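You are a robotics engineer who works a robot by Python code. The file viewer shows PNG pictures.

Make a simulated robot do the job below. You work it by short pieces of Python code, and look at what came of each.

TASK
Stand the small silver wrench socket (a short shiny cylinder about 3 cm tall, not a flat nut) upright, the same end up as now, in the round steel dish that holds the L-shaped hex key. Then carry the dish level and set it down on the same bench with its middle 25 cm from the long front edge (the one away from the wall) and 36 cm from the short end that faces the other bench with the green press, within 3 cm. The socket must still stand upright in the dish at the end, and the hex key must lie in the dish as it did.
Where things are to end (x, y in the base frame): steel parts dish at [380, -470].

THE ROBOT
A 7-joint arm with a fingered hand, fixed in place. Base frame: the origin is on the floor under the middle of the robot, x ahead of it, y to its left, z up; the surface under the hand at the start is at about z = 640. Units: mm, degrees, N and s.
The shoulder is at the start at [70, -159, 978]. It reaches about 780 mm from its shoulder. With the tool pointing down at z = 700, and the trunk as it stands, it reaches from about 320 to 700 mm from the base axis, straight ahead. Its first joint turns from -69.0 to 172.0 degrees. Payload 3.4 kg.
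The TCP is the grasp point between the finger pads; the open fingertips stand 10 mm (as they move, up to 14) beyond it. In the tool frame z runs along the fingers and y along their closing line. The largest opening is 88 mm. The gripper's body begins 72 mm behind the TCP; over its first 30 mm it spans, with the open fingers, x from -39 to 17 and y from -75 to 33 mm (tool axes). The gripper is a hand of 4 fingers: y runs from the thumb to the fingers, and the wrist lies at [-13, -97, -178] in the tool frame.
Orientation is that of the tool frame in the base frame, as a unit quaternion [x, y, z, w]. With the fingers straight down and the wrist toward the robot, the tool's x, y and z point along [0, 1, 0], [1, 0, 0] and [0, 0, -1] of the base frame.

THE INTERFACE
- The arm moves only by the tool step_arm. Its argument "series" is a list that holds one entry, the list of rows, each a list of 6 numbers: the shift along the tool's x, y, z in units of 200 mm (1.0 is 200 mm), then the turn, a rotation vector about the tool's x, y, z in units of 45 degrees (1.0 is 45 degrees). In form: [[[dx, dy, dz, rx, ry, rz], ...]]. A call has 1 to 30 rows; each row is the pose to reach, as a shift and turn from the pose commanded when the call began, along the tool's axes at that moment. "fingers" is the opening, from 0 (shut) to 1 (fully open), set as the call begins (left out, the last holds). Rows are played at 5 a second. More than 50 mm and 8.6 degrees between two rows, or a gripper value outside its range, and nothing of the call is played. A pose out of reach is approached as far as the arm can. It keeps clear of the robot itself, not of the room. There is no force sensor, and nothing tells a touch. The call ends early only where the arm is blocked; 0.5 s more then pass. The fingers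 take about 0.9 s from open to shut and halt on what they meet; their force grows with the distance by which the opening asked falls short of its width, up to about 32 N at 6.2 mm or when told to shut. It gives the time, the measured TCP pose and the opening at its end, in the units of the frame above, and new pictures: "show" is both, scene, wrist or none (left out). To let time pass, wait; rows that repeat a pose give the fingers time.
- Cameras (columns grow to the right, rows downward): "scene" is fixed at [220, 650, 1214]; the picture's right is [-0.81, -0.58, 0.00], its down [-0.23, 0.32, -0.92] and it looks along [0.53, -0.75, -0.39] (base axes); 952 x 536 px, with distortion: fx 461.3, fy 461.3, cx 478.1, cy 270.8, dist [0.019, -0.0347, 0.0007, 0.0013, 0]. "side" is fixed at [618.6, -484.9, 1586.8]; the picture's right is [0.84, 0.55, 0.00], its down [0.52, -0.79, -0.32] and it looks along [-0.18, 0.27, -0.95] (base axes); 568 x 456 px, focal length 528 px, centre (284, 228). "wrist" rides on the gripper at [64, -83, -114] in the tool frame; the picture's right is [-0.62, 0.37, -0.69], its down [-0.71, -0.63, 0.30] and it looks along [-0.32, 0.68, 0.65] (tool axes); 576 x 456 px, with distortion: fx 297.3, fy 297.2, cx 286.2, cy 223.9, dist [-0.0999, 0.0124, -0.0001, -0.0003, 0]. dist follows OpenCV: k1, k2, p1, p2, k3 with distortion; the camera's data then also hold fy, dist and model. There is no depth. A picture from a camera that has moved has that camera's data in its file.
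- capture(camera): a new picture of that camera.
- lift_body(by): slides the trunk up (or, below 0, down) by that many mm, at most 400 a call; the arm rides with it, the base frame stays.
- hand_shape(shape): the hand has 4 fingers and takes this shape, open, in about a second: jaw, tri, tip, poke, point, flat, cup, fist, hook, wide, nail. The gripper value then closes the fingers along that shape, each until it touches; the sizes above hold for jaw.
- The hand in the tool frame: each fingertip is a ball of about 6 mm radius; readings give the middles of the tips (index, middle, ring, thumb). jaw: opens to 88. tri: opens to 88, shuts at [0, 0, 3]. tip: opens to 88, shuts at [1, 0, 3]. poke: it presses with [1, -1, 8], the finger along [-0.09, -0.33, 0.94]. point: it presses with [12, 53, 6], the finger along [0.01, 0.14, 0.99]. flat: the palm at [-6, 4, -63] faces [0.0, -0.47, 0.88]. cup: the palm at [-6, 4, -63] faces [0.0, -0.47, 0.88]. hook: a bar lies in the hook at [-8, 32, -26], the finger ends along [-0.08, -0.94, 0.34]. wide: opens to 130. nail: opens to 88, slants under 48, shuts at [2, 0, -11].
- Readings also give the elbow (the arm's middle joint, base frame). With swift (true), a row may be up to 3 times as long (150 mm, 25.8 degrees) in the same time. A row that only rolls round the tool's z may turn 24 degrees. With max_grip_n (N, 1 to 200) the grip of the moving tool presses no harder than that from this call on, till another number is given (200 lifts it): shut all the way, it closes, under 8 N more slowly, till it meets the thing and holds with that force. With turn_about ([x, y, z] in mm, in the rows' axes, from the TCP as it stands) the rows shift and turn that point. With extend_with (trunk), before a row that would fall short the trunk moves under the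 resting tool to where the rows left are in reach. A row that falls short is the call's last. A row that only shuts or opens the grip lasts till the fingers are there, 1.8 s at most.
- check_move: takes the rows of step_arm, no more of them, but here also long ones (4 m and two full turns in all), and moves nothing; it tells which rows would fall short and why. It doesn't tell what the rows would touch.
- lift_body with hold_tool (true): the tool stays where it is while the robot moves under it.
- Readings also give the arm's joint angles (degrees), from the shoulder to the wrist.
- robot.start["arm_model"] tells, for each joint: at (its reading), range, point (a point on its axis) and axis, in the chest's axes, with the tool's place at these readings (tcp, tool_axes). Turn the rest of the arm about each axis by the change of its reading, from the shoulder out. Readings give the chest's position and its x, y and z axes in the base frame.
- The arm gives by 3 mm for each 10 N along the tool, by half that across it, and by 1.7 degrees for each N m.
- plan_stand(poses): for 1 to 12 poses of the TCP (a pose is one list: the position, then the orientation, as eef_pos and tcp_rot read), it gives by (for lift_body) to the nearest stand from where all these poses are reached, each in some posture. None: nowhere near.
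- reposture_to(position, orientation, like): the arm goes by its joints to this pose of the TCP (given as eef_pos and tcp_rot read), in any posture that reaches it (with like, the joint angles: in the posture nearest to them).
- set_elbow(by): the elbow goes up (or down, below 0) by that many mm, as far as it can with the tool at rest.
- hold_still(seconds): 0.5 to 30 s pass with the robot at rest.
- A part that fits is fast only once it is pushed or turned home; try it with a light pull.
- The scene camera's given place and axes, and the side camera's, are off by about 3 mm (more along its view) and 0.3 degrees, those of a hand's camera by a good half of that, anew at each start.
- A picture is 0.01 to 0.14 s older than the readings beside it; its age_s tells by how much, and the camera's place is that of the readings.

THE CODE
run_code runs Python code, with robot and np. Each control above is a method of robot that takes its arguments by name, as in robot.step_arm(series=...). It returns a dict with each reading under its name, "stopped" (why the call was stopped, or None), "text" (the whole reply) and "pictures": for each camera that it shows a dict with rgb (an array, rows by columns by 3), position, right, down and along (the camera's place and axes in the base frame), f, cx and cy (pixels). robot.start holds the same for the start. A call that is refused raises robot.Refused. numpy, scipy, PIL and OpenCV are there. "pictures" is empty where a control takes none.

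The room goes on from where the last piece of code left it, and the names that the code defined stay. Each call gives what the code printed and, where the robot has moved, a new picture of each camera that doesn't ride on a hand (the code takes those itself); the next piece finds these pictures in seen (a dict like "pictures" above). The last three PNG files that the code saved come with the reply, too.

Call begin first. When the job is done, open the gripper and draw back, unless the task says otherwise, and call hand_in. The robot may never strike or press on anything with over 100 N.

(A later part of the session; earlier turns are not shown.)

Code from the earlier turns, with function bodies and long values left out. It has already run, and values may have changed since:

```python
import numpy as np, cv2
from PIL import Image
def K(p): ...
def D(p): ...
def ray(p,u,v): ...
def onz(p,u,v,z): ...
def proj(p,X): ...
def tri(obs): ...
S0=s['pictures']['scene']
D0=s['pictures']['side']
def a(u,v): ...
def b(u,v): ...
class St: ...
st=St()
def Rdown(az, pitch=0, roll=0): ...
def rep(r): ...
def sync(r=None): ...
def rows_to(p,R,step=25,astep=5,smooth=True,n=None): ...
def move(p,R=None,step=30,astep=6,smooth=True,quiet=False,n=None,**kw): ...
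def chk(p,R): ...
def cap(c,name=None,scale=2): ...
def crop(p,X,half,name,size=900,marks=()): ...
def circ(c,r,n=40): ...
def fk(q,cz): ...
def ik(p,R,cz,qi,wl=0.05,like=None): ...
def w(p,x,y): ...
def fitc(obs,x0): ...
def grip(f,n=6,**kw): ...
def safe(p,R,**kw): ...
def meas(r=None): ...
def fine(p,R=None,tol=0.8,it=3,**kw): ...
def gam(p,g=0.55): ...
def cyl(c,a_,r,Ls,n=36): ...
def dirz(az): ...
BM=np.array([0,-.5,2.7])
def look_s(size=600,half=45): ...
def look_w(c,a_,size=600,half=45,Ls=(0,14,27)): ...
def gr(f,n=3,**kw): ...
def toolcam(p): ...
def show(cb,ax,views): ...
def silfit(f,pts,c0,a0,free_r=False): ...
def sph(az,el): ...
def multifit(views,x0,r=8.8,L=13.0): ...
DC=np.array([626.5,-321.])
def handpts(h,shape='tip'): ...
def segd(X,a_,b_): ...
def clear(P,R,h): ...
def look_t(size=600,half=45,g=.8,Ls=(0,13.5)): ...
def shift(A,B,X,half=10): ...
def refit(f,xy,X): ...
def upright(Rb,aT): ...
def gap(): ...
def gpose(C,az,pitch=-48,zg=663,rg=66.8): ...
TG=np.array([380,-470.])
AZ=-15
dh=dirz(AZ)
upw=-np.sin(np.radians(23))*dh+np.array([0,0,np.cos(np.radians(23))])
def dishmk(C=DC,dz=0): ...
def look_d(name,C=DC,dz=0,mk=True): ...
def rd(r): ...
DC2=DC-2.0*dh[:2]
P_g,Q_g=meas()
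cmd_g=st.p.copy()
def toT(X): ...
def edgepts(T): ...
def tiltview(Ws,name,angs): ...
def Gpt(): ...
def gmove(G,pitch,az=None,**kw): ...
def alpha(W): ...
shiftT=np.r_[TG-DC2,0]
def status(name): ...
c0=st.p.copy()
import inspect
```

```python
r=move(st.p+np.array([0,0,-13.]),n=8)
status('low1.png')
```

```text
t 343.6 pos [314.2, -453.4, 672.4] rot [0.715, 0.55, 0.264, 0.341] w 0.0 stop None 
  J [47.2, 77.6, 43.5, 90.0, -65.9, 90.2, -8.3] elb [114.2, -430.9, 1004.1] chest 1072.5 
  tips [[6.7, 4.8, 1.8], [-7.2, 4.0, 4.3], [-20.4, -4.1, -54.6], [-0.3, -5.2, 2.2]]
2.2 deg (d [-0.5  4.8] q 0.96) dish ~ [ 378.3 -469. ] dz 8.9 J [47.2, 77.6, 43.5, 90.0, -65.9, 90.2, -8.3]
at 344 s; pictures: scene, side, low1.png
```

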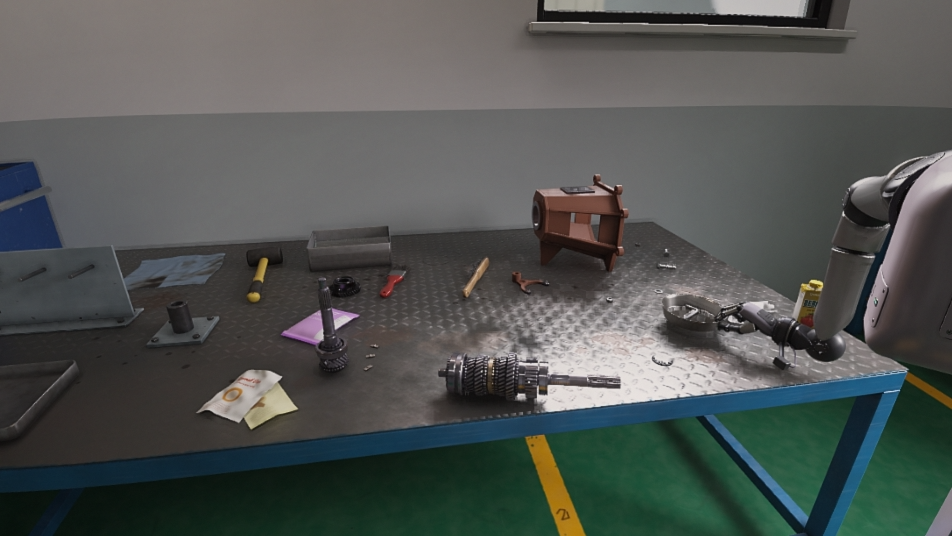

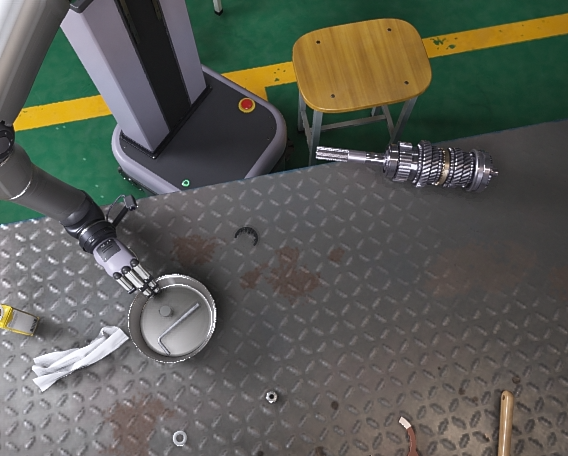

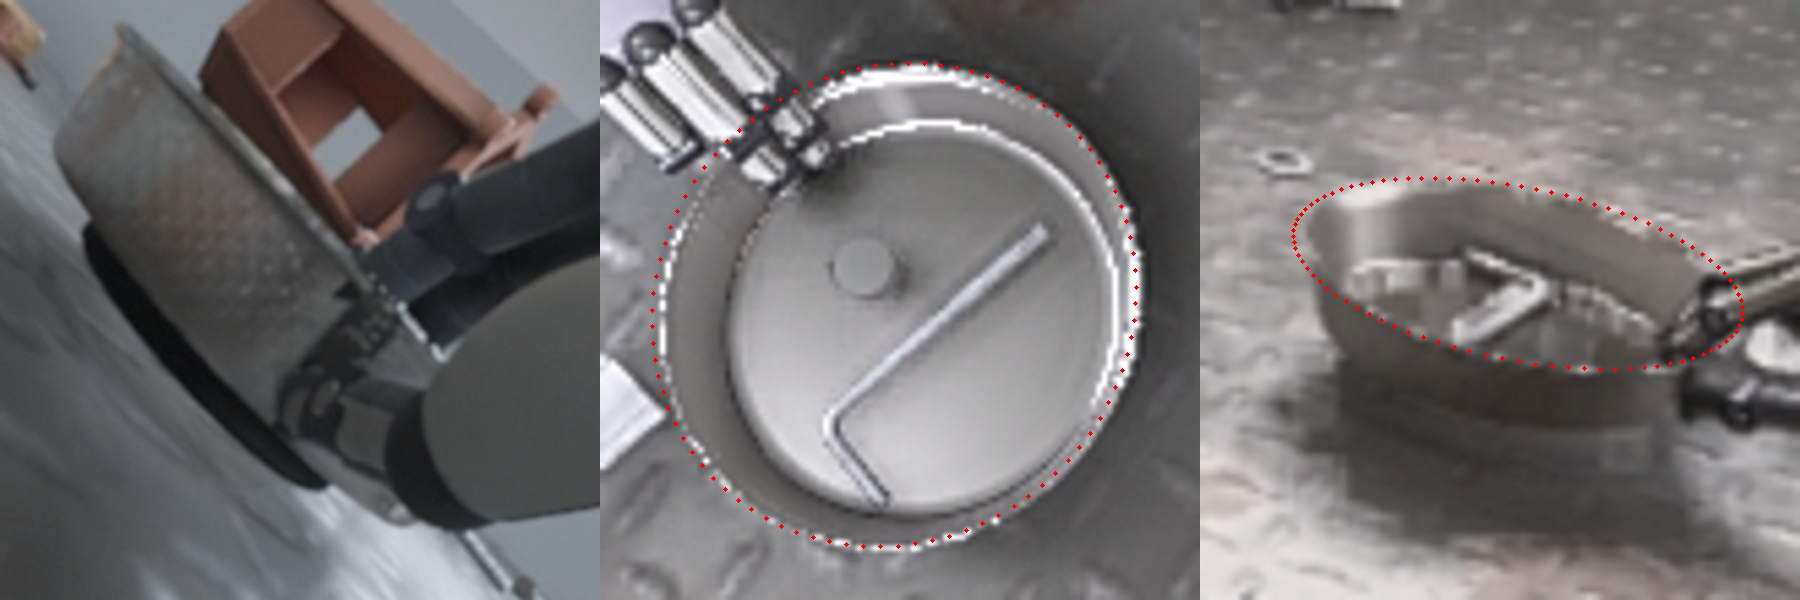

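```python
for dz in (-4,-2,-1.5):
    r=move(st.p+np.array([0,0,dz]),n=4,quiet=True)
    W=cap('wrist'); print(st.p, r['eef_pos'], alpha(W)[1])
status('low2.png')
```

```text
[ 315.4 -452.   669.1] [316.1, -453.6, 668.3] 2.1 deg (d [0.  5.2] q 0.93)
[ 315.4 -452.   667.1] [314.3, -454.0, 665.6] -4.8 deg (d [ -9.8 -22. ] q 0.91)
[ 315.4 -452.   665.6] [314.1, -453.1, 665.0] 2.1 deg (d [0.  5.2] q 0.94)
2.1 deg (d [0.  5.2] q 0.94) dish ~ [ 378.2 -468.7] dz 1.5 J [46.0, 75.6, 43.3, 88.0, -64.6, 91.2, -7.3]
at 347 s; pictures: scene, side, low2.png
```

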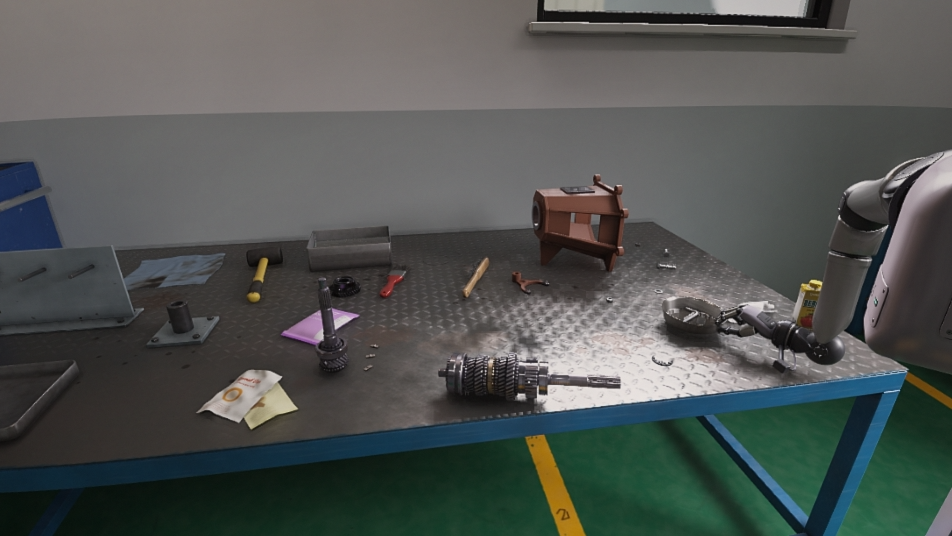

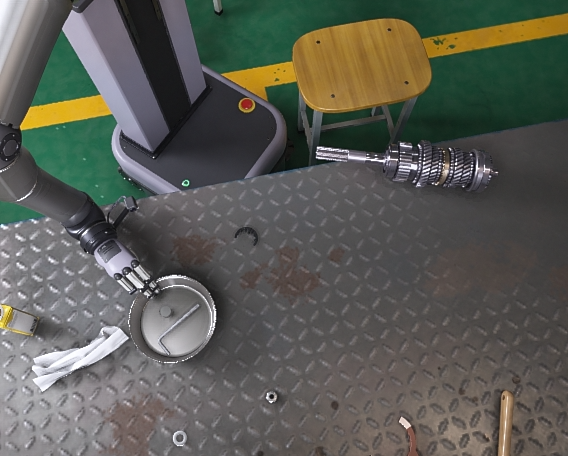

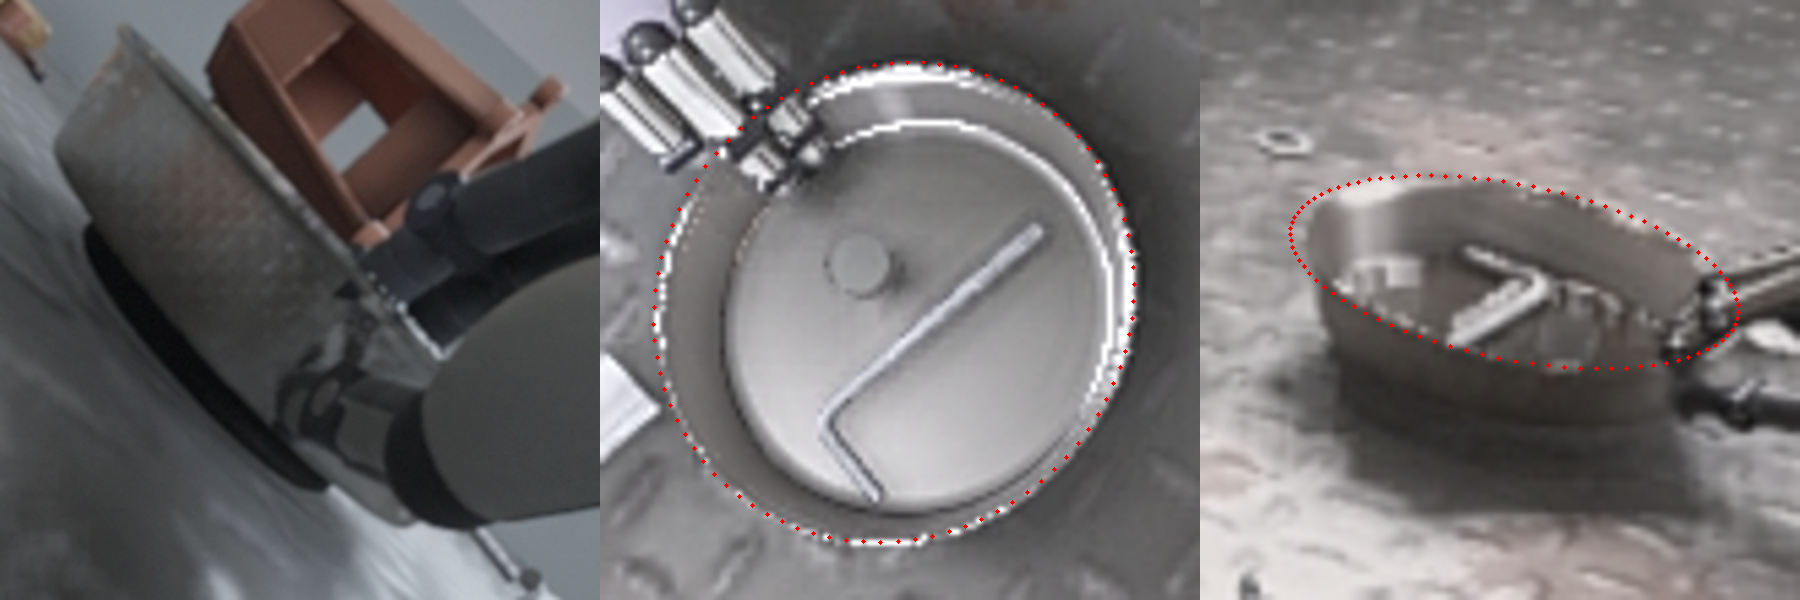

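```python
r=move(st.p+np.array([0,0,-1.0]),n=3,quiet=True)
W=cap('wrist'); print(st.p, r['eef_pos'], alpha(W)[1])
G=Gpt(); print(G, BM)
r=gmove(G,-50,n=4,quiet=True)
W=cap('wrist'); print(st.p, r['eef_pos'], alpha(W)[1])
r=gmove(G,-49,n=4,quiet=True)
W=cap('wrist'); print(st.p, r['eef_pos'], alpha(W)[1])
status('low3.png')
```

```text
[ 315.4 -452.   664.6] [313.7, -453.7, 664.8] 1.9 deg (d [0.  4.8] q 0.94)
[ 317.1 -452.4  662.5] [ 0.  -0.5  2.7]
[ 315.4 -452.   664.6] [315.4, -454.3, 665.5] 2.4 deg (d [2.2 8.2] q 0.97)
[ 315.5 -452.   664.6] [314.0, -452.7, 663.7] 1.0 deg (d [4.2 7. ] q 0.96)
1.0 deg (d [4.  6.8] q 0.96) dish ~ [ 378.1 -468.3] dz 0.2 J [47.4, 76.8, 43.1, 89.5, -64.7, 88.8, -8.4]
at 351 s; pictures: scene, side, low3.png
```

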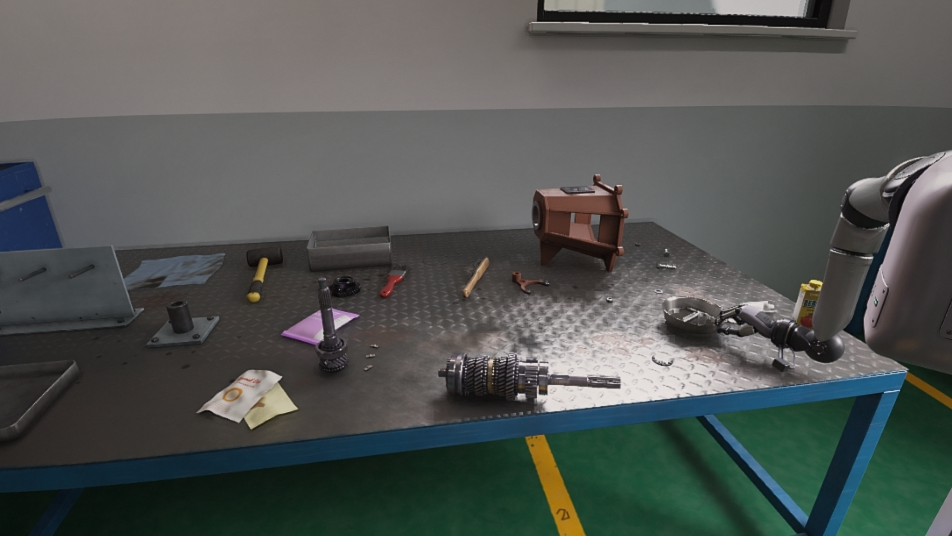

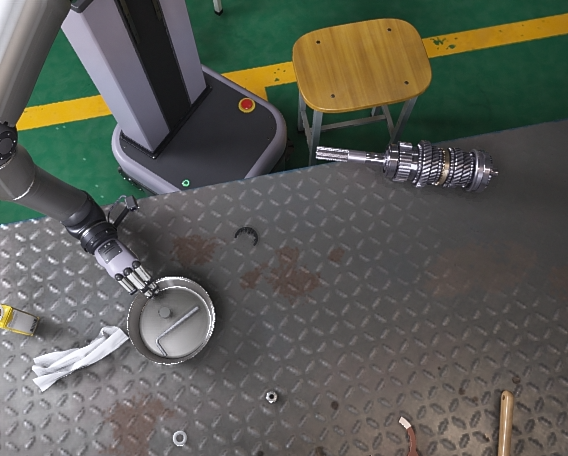

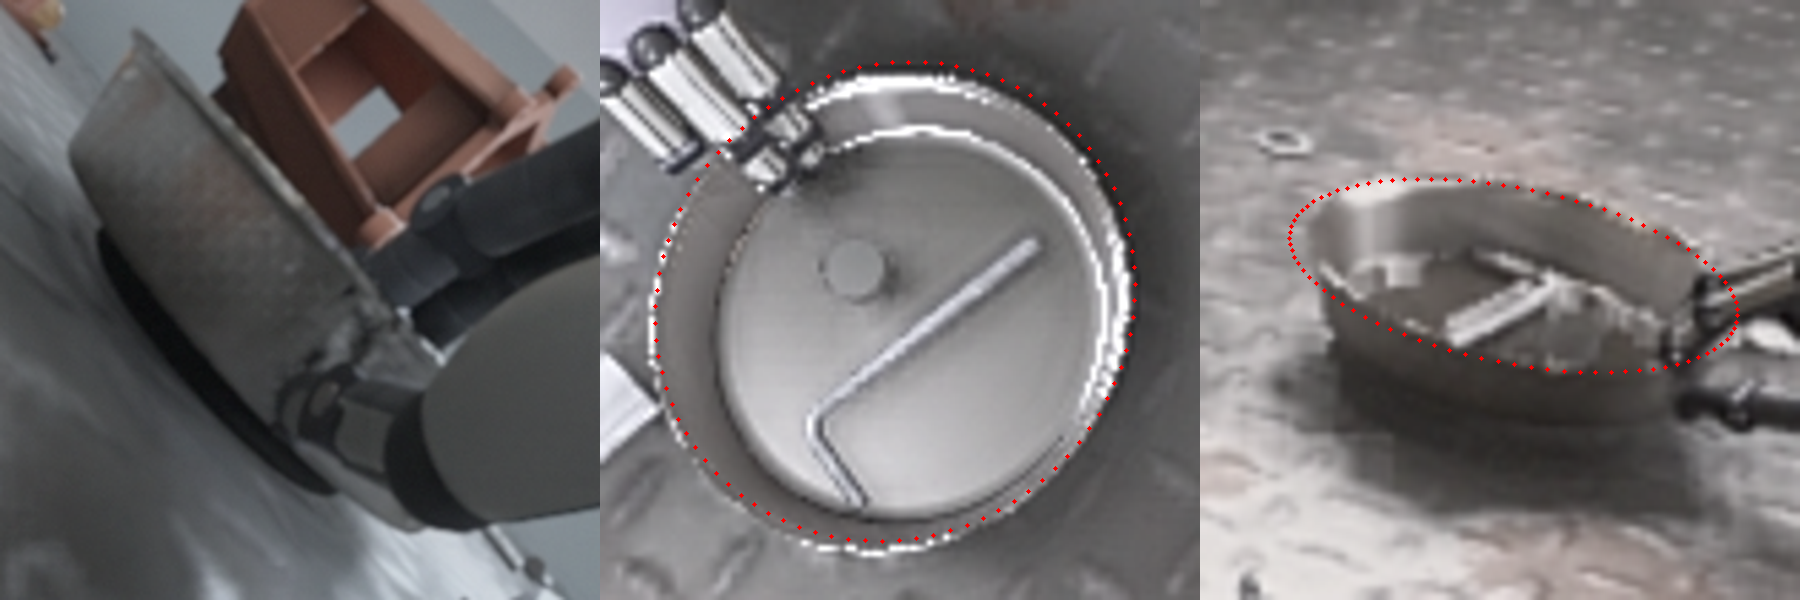

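```python
for F in (16,8,4,2):
    r=gr(0,3,max_grip_n=F)
    W=cap('wrist'); print(F, r['eef_pos'], alpha(W)[1])
status('rel1.png')
```

```text
t 351.8 w 0.3 idx [7.5 6.2 3.2] mid [-7.1  4.6  2.3] th [-0.7 -5.8  2.4] curl -54.6 pos [313.7, -452.5, 663.7] 
16 [313.7, -452.5, 663.7] 1.1 deg (d [5.2 8.2] q 0.96)
t 353.0 w 0.3 idx [7.8 7.4 2.6] mid [-7.2  5.   4.4] th [-0.7 -5.8  2.4] curl -54.6 pos [313.6, -452.6, 664.1] 
8 [313.6, -452.6, 664.1] 1.9 deg (d [3.8 8.5] q 0.95)
t 354.0 w 0.0 idx [7.8 7.4 2.6] mid [-8.5  4.6  3.5] th [ 0.1 -6.2  1.9] curl -54.1 pos [313.8, -453.5, 663.8] 
4 [313.8, -453.5, 663.8] 2.0 deg (d [3.5 8.5] q 0.94)
t 355.1 w 1.3 idx [7.5 7.4 3.1] mid [-7.   6.1  4. ] th [ 0.1 -6.2  1.9] curl -50.2 pos [313.9, -453.5, 663.7] 
2 [313.9, -453.5, 663.7] 2.0 deg (d [3.5 8.5] q 0.93)
2.0 deg (d [3.5 8.5] q 0.93) dish ~ [ 378.  -469.1] dz 0.2 J [47.3, 76.8, 43.0, 89.5, -64.8, 89.0, -8.3]
at 355 s; pictures: scene, side, rel1.png
```

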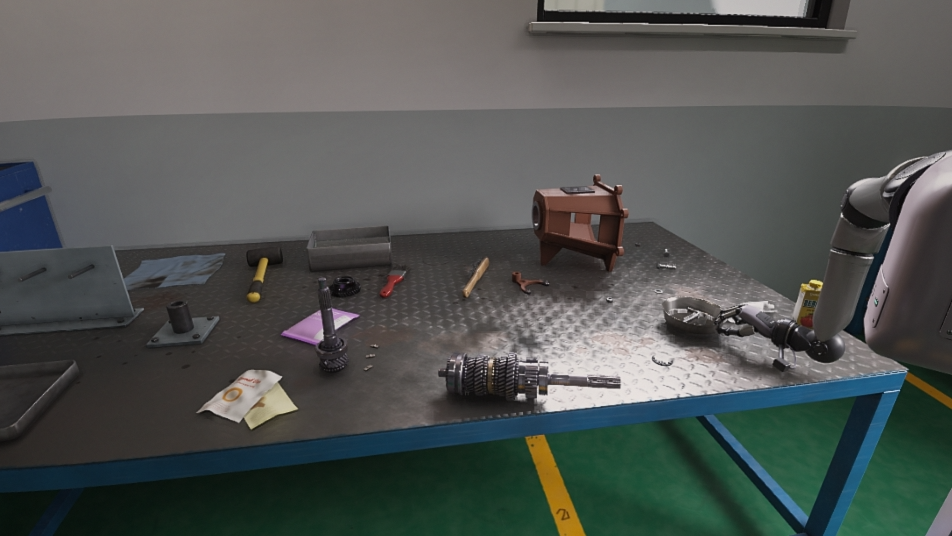

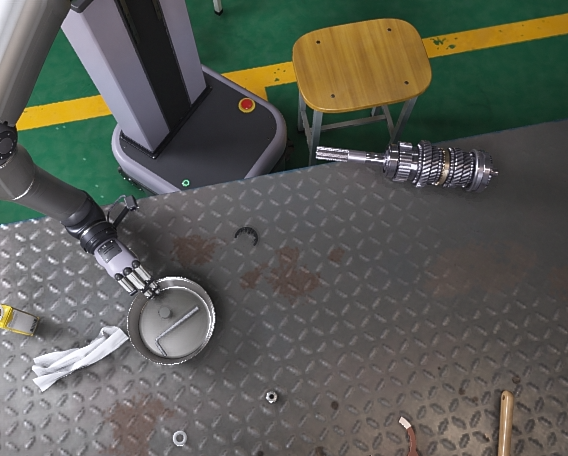

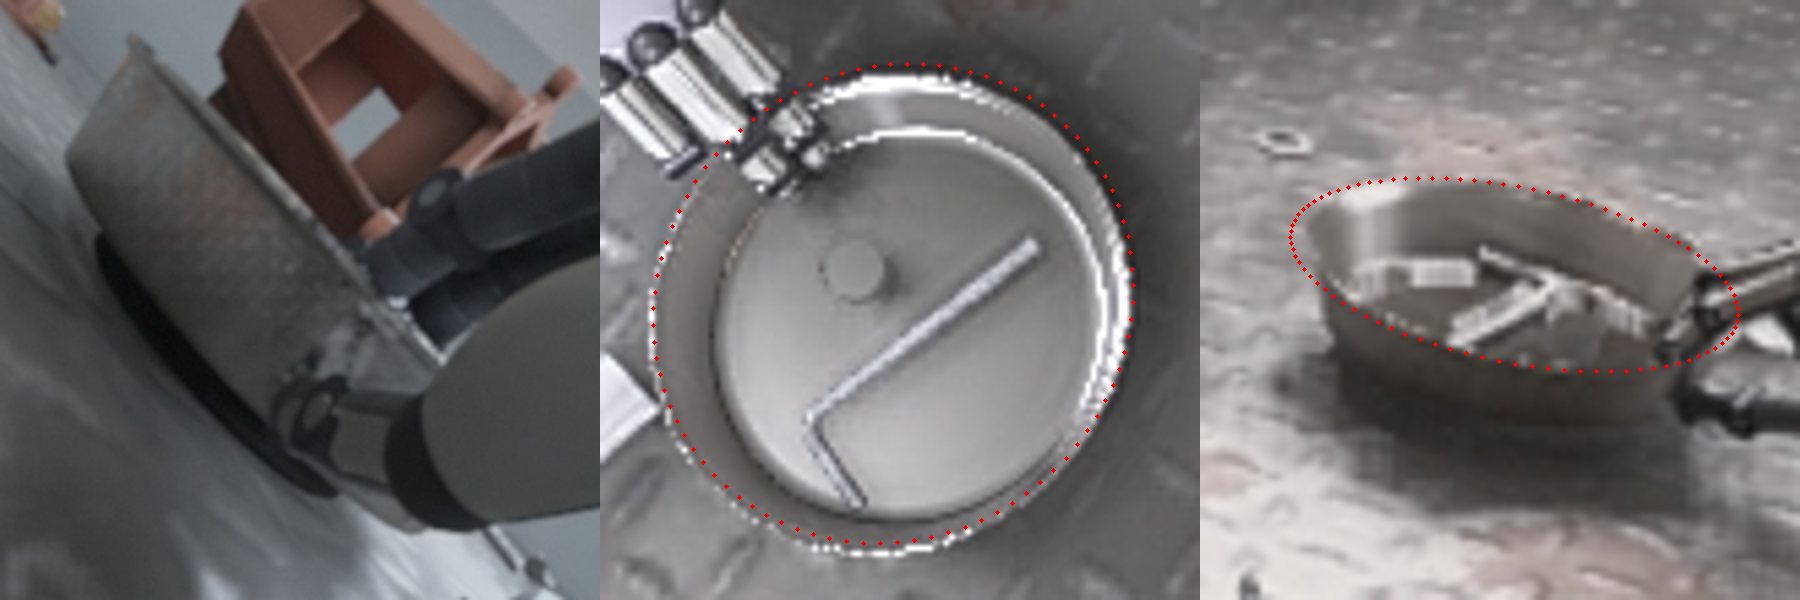

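```python
r=gr(0.12,4)
r=gr(0.22,4)
status('rel2.png')
```

```text
t 357.6 w 11.4 idx [ 7.5 11.2  3.5] mid [-7.2 10.9  3.2] th [ -0.7 -12.    2.4] curl -45.6 pos [314.8, -453.3, 662.6] 
t 358.8 w 19.6 idx [ 7.3 15.7  2.9] mid [-7.  14.8  3.1] th [ -0.7 -16.    2. ] curl -45.6 pos [314.8, -452.8, 662.9] 
-6.5 deg (d [ -4. -20.] q 0.92) dish ~ [ 378.9 -468.4] dz -0.6 J [47.3, 76.6, 43.0, 89.2, -64.6, 88.6, -7.8]
at 359 s; pictures: scene, side, rel2.png
```

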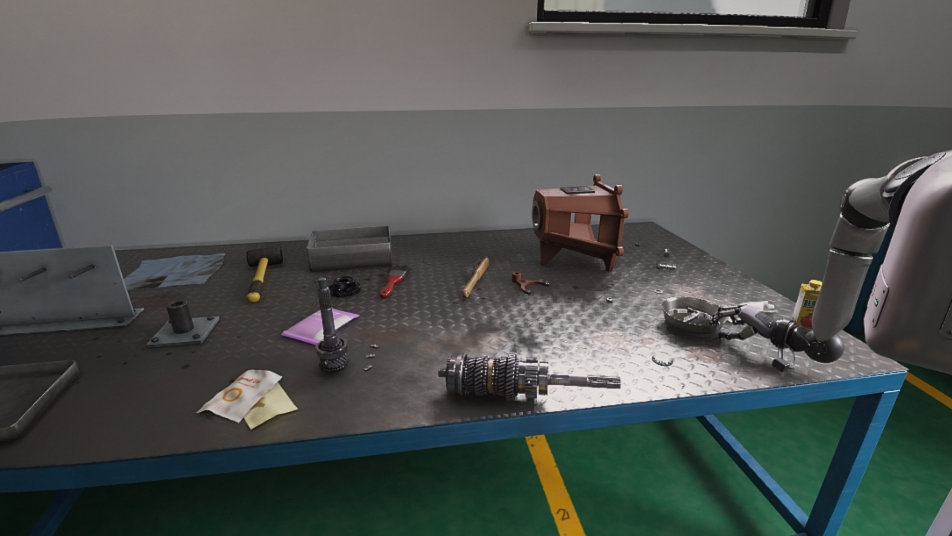

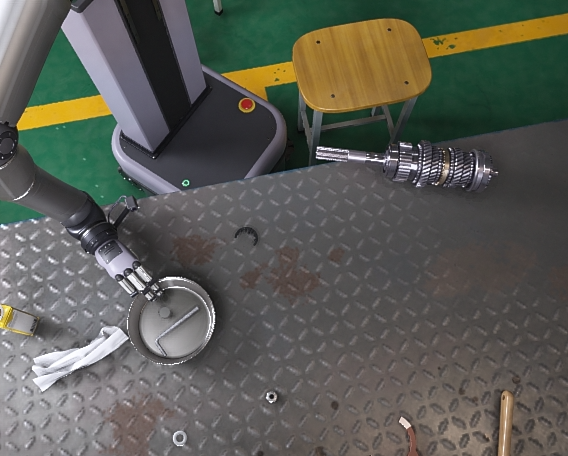

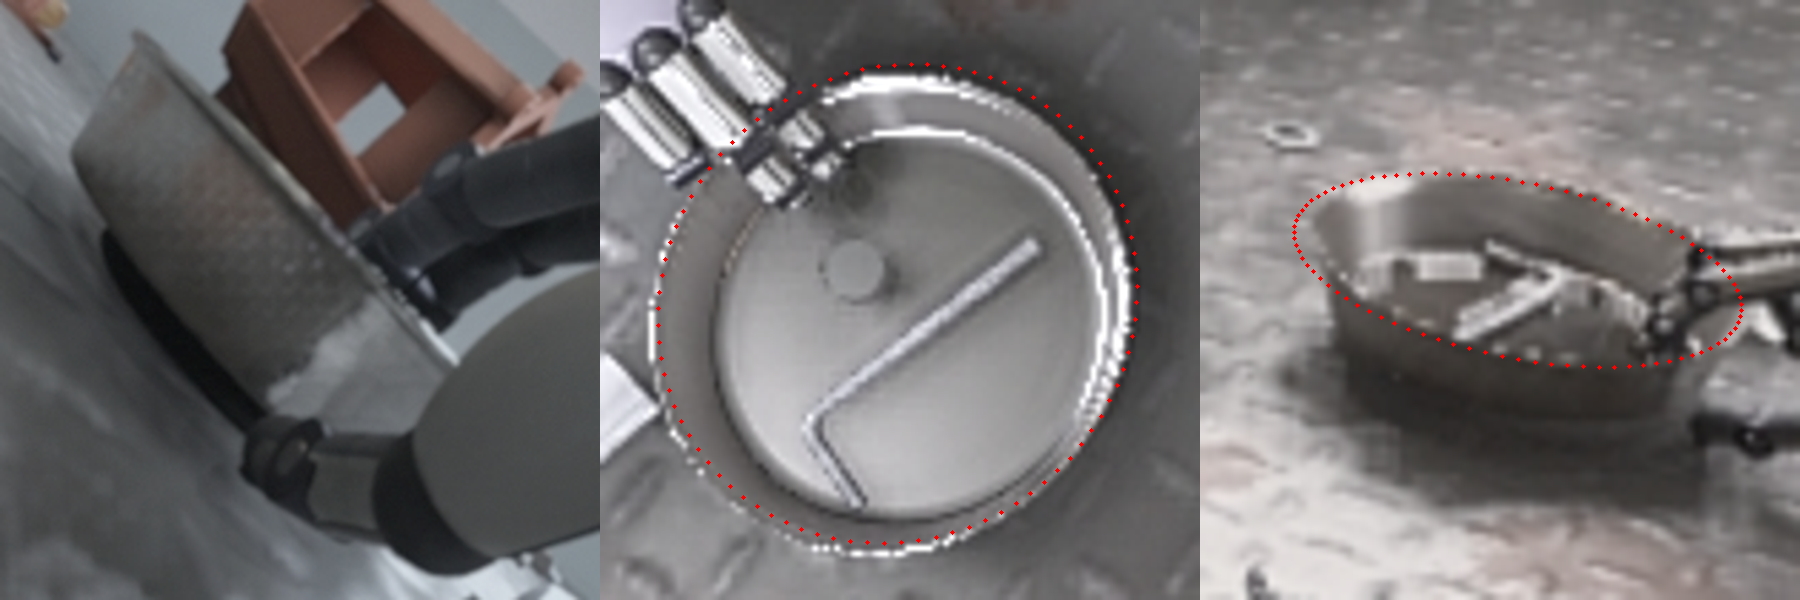

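```python
Cf=np.array([378.5,-471.5])
r=safe(st.p+20*upw,st.R,n=6)
W,Dd,S=look_d('out1.png',Cf,0,mk=True)
```

```text
t 360.3 pos [307.9, -451.6, 680.5] rot [0.723, 0.551, 0.253, 0.33] w 19.6 stop None 
  J [49.8, 81.4, 42.5, 94.0, -67.6, 87.3, -9.9] elb [101.7, -433.7, 1019.9] chest 1073.0 
  tips [[7.3, 15.7, 2.9], [-7.0, 14.8, 3.1], [-21.1, -6.3, -45.6], [-0.7, -16.0, 2.0]]
at 360 s; pictures: scene, side, out1.png
```

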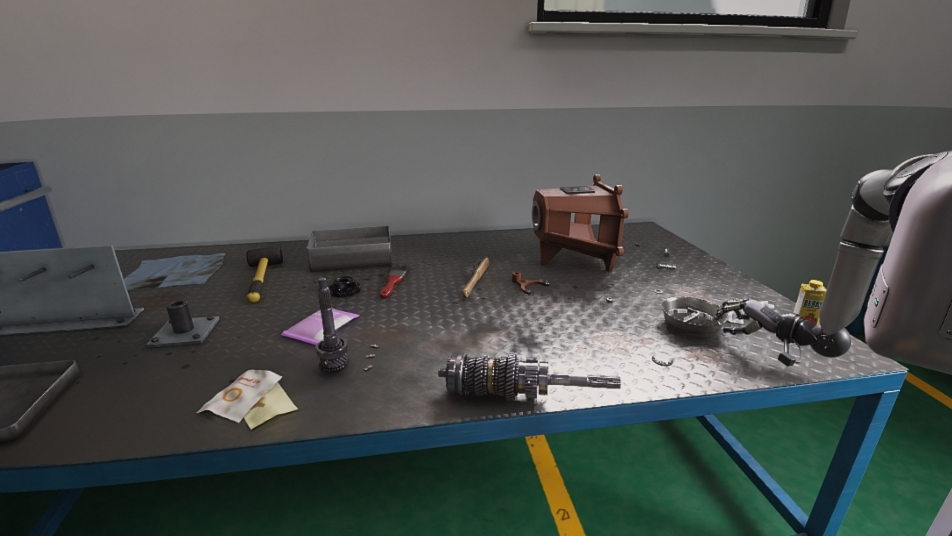

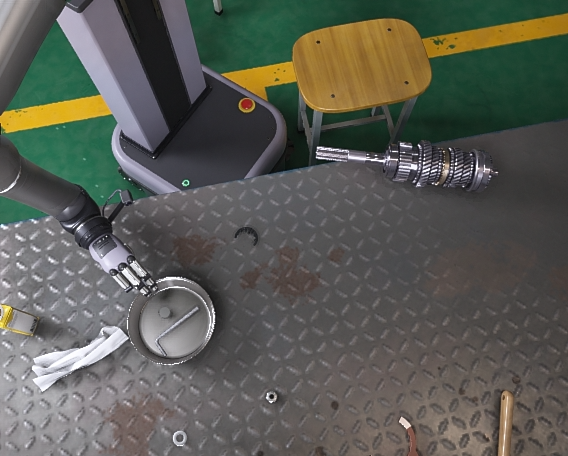

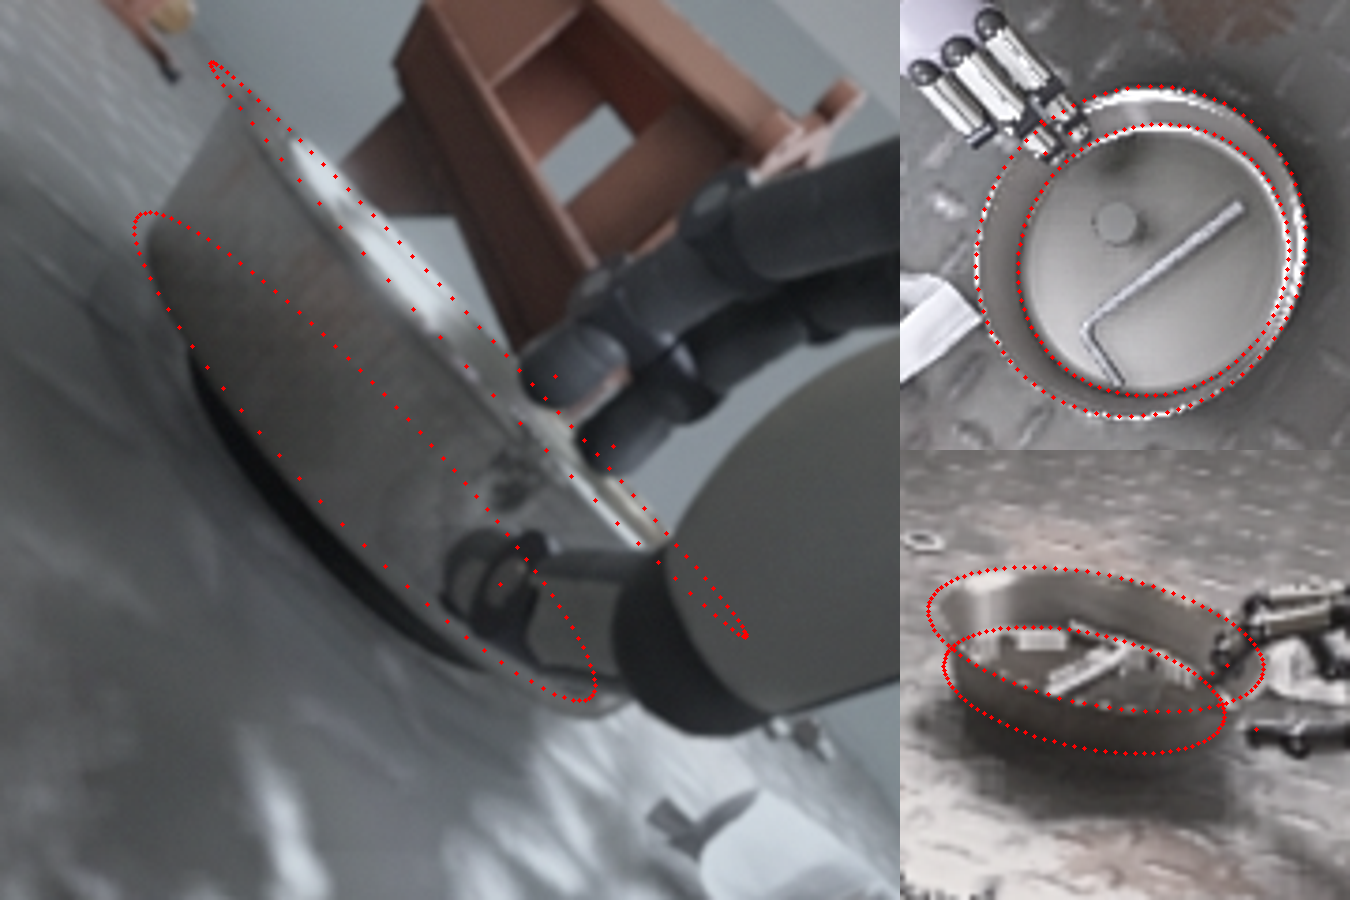

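```python
r=safe(st.p-12*dh+np.array([0,0,14.]),st.R,n=5,quiet=True)
r=safe(st.p-6*dh+np.array([0,0,25.]),st.R,n=5)
W,Dd,S=look_d('out2.png',Cf,0,mk=False)
for dp in ([0,0,60],[0,0,100],[20,-5,100]):
    print(dp, robot.check_move(series=[rows_to(st.p+np.array(dp,float),st.R,40,8,False)])['text'])
```

```text
t 363.0 pos [291.0, -446.7, 720.6] rot [0.723, 0.552, 0.254, 0.33] w 19.6 stop None 
  J [53.5, 93.4, 43.4, 104.5, -75.1, 82.4, -13.8] elb [60.9, -437.5, 1052.5] chest 1073.0 
  tips [[7.3, 15.7, 2.9], [-7.0, 14.8, 3.1], [-21.1, -6.3, -45.6], [-0.7, -16.0, 2.0]]
[0, 0, 60] every row is in reach
fingertips at the last pose, as now bent (base frame): [[304.0, -443.0, 791.0], [300.0, -456.0, 790.0], [247.0, -456.0, 806.0], [281.0, -444.0, 767.0]]
[0, 0, 100] every row is in reach
fingertips at the last pose, as now bent (base frame): [[304.0, -443.0, 831.0], [300.0, -456.0, 830.0], [247.0, -456.0, 846.0], [281.0, -444.0, 807.0]]
[20, -5, 100] every row is in reach
fingertips at the last pose, as now bent (base frame): [[324.0, -448.0, 831.0], [320.0, -461.0, 830.0], [267.0, -461.0, 846.0], [301.0, -449.0, 807.0]]
at 363 s; pictures: scene, side, out2.png
```

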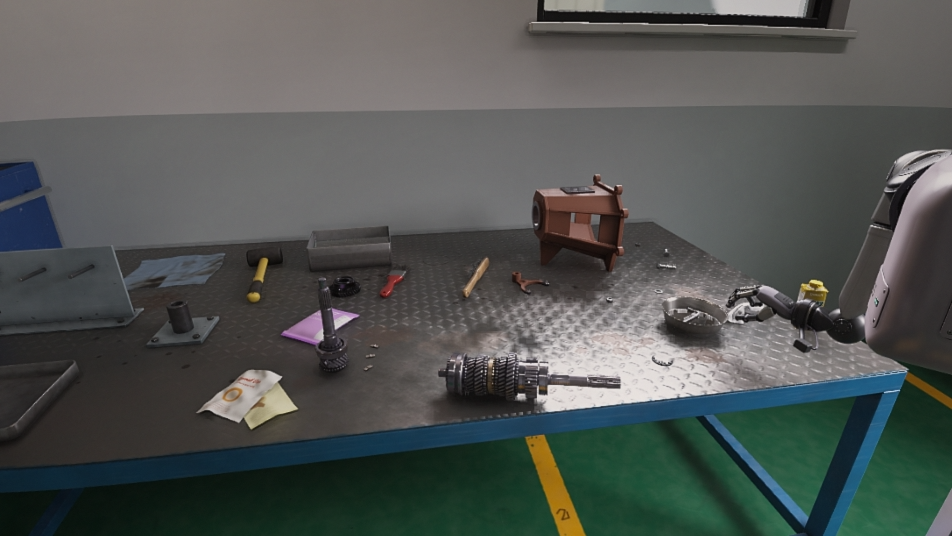

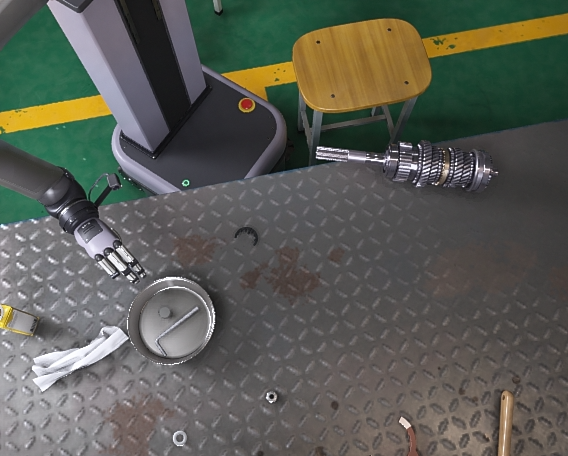

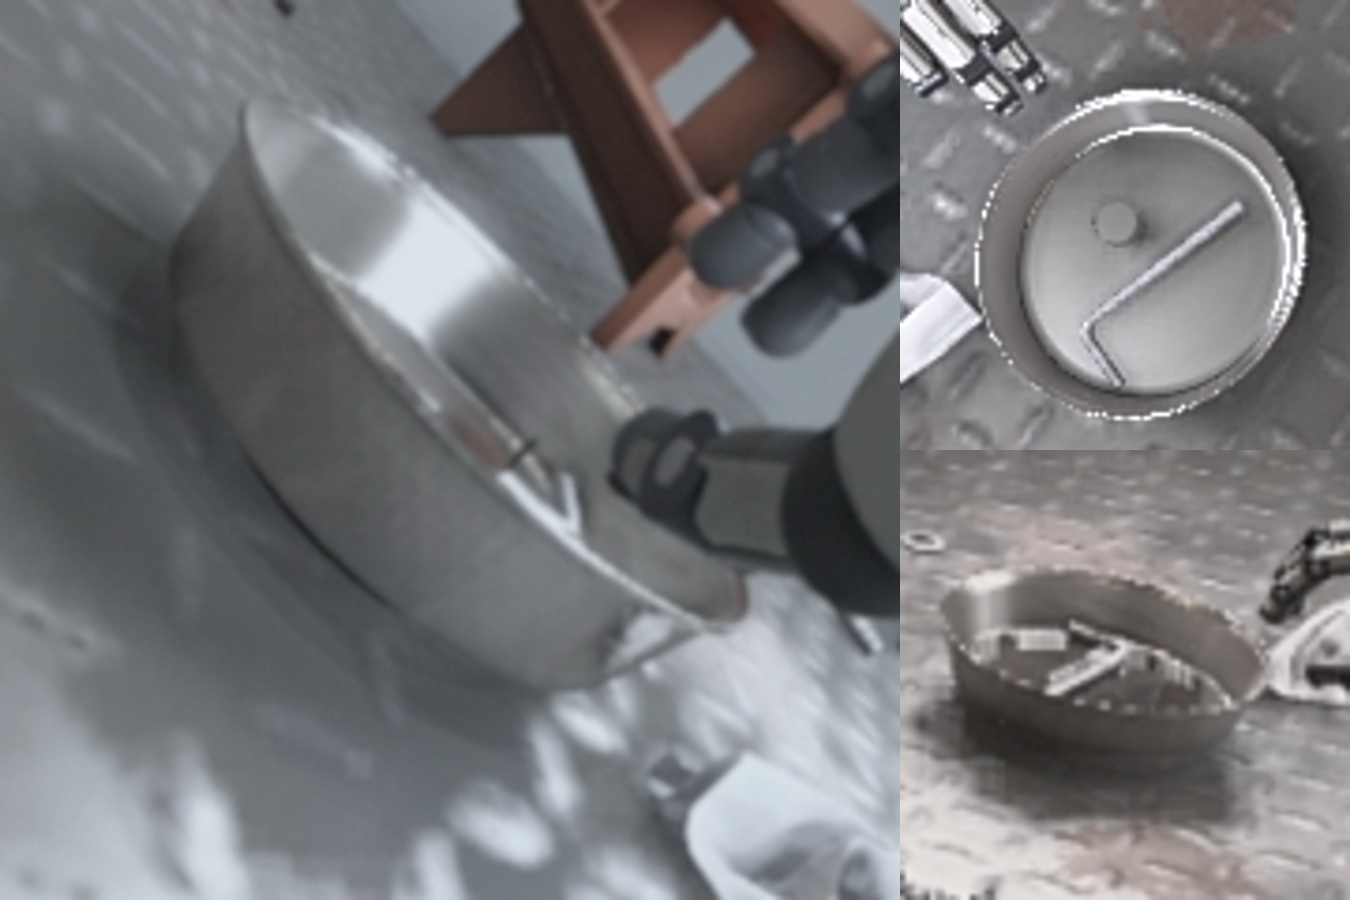

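```python
r=safe(st.p+np.array([25,-7,70.]),st.R,n=8)
r=safe(np.array([350,-462,790.]),Rdown(AZ,-22,0),n=12)
W=cap('wrist')
print(W['position'])
i1=crop(gam(W,.8),[*Cf,665],130,None,900)[1]
i2=crop(gam(W,.8),[357,-472,668],45,None,900)[1]
Image.fromarray(np.hstack([i1,i2])).save('fin1.png')
```

```text
t 365.0 pos [313.3, -452.4, 790.3] rot [0.722, 0.552, 0.254, 0.33] w 19.6 stop None 
  J [56.8, 108.6, 54.5, 114.7, -79.4, 65.7, -16.7] elb [4.6, -432.2, 1103.5] chest 1080.3 
  tips [[7.3, 15.7, 2.9], [-7.0, 14.8, 3.1], [-21.1, -6.3, -45.6], [-0.7, -16.0, 2.0]]
t 367.7 pos [349.5, -462.7, 789.2] rot [0.779, 0.597, 0.118, 0.152] w 19.6 stop None 
  J [50.3, 114.6, 81.1, 118.4, -46.2, 23.2, -38.3] elb [-3.0, -423.1, 1134.8] chest 1080.3 
  tips [[7.3, 15.7, 2.9], [-7.0, 14.8, 3.1], [-21.1, -6.3, -45.6], [-0.7, -16.0, 2.0]]
[ 250.4 -369.4  863.4]
at 368 s; pictures: scene, side, fin1.png
```

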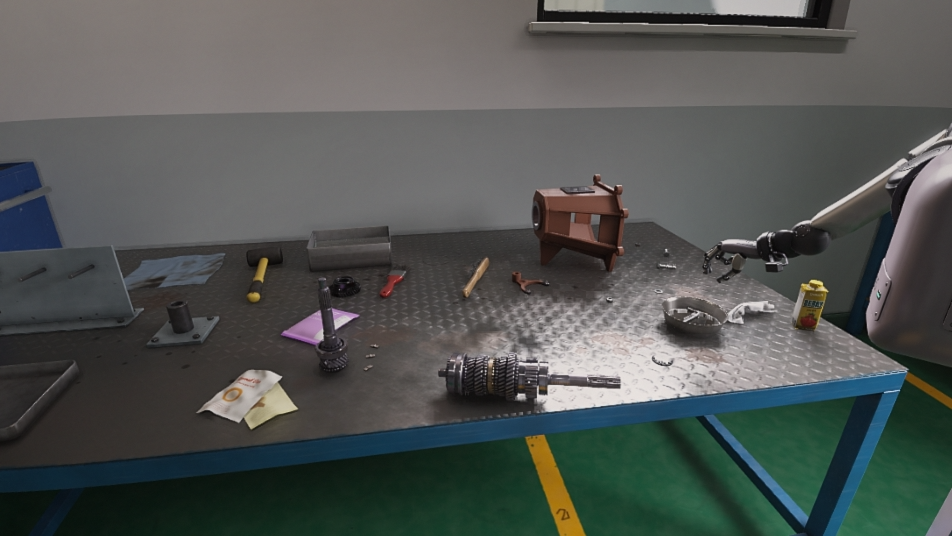

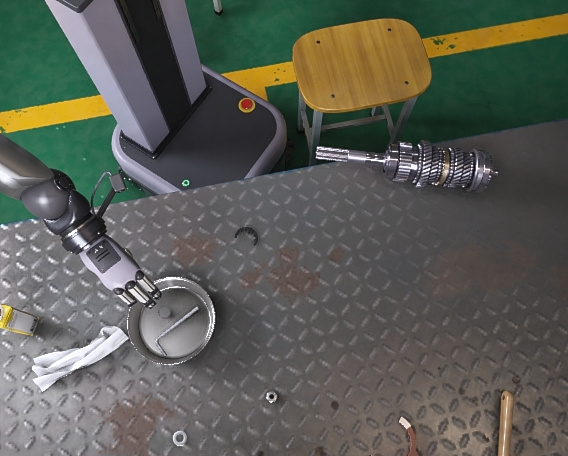

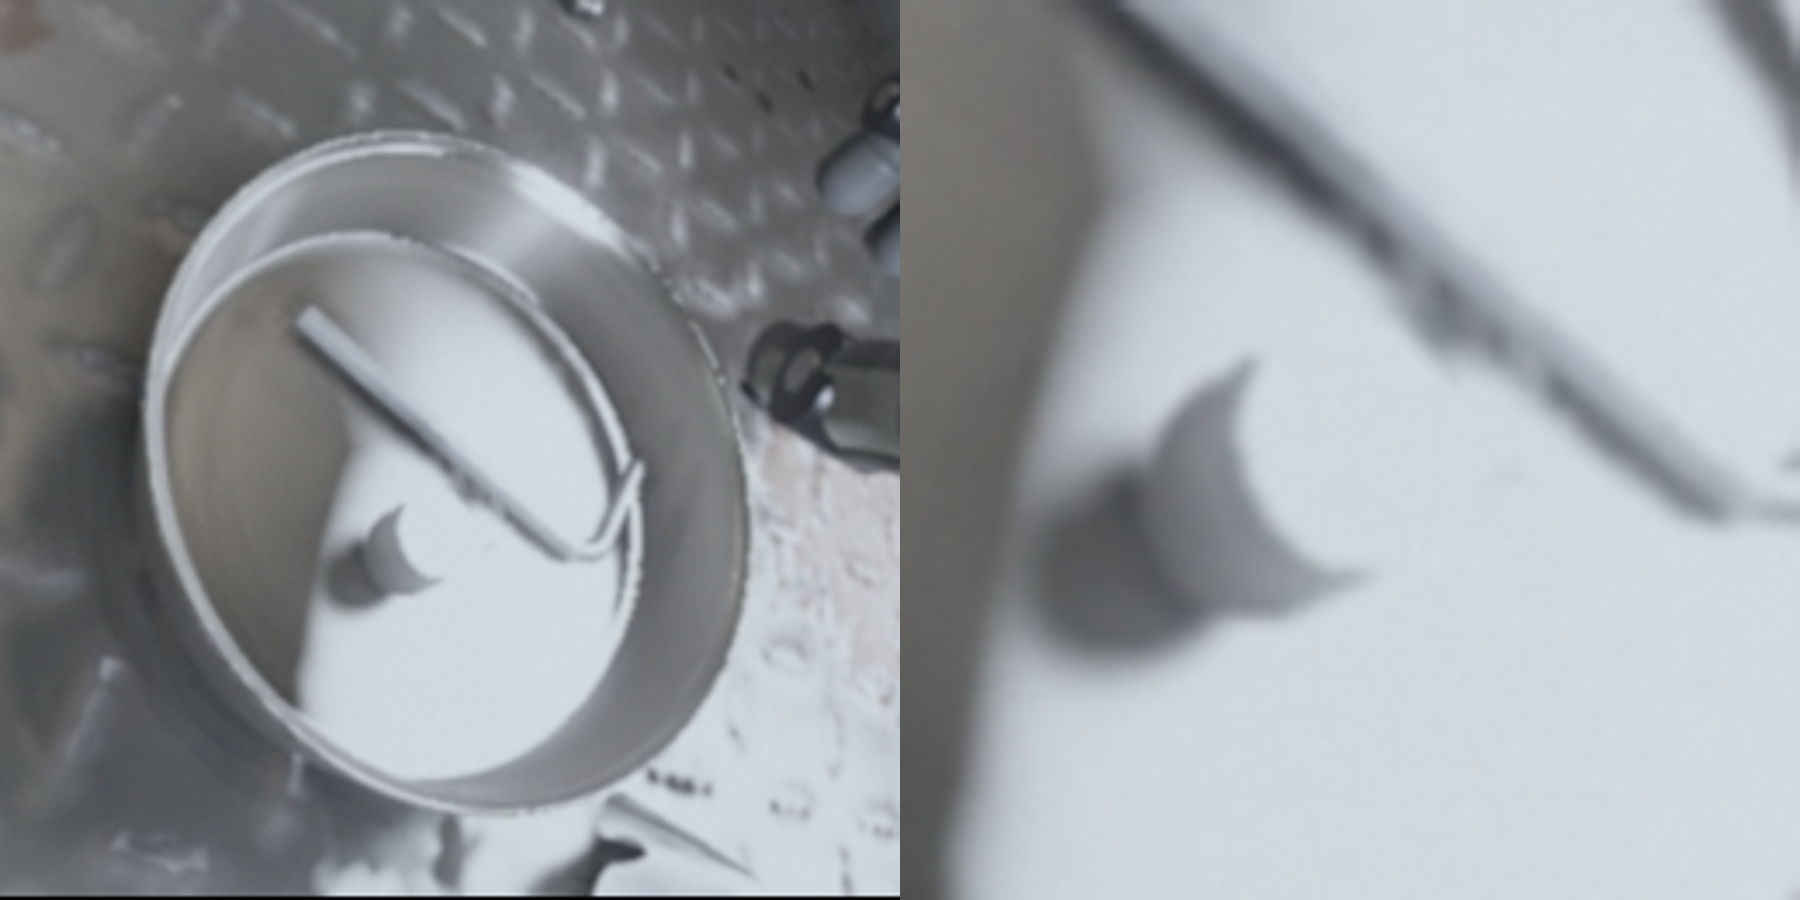

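```python
r=safe(np.array([330,-445,850.]),st.R,n=8)
r=gr(1.0,6,max_grip_n=200)
r=robot.hold_still(seconds=2)
Dd=cap('side'); S=cap('scene'); W=cap('wrist')
m=dishmk(np.array([380.,-470.]),0)
a=np.vstack([np.hstack([D0['rgb'],Dd['rgb']])])
Image.fromarray(a).resize((a.shape[1]*3//2,a.shape[0]*3//2),Image.LANCZOS).save('cmp_side.png')
b=np.vstack([S0['rgb'][140:470],S['rgb'][140:470]])
Image.fromarray(b).resize((b.shape[1]*3//2,b.shape[0]*3//2),Image.LANCZOS).save('cmp_scene.png')
i0=crop(gam(D0,.8),[*DC,668],55,None,600)[1]
i1=crop(gam(Dd,.8),[380,-470,668],55,None,600,marks=m[:1])[1]
i2=crop(gam(S,.8),[380,-470,668],45,None,600,marks=m[:1])[1]
Image.fromarray(np.hstack([i0,i1,i2])).save('cmp_dish.png')
print(r['text'])
```

```text
t 369.7 pos [328.2, -444.6, 847.0] rot [0.78, 0.596, 0.118, 0.152] w 19.6 stop None 
  J [46.5, 127.0, 89.1, 129.5, -38.7, 19.9, -42.7] elb [-33.8, -398.3, 1180.3] chest 1080.3 
  tips [[7.3, 15.7, 2.9], [-7.0, 14.8, 3.1], [-21.1, -6.3, -45.6], [-0.7, -16.0, 2.0]]
t 375.8 w 82.7 idx [ 7.2 48.9  2.3] mid [-6.7 50.   2.8] th [ -0.2 -49.9   0.4] curl -45.6 pos [328.5, -444.9, 847.4] 
time: 377.8
eef_pos: [328.5, -444.9, 847.4]
tcp_rot: [0.78, 0.595, 0.119, 0.153]
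gripper_width: 82.7
shape: tri
fingertips: [[7.2, 48.9, 2.3], [-6.7, 50.0, 2.8], [-21.1, -6.3, -45.6], [-0.2, -49.9, 0.4]]
joint angles: [46.6, 127.0, 89.2, 129.5, -38.7, 19.8, -42.6]
elbow: [-33.8, -398.3, 1180.3]
trunk travel left (down, up): [-703.0, 137.0]
chest position: [-0.4, -1.7, 1080.3]
chest axes: [[1.0, 0.0, 0.0005], [0.0, 1.0, 0.0018], [-0.0005, -0.0018, 1.0]]
at 378 s; pictures: scene, side, cmp_side.png, cmp_scene.png, cmp_dish.png
```

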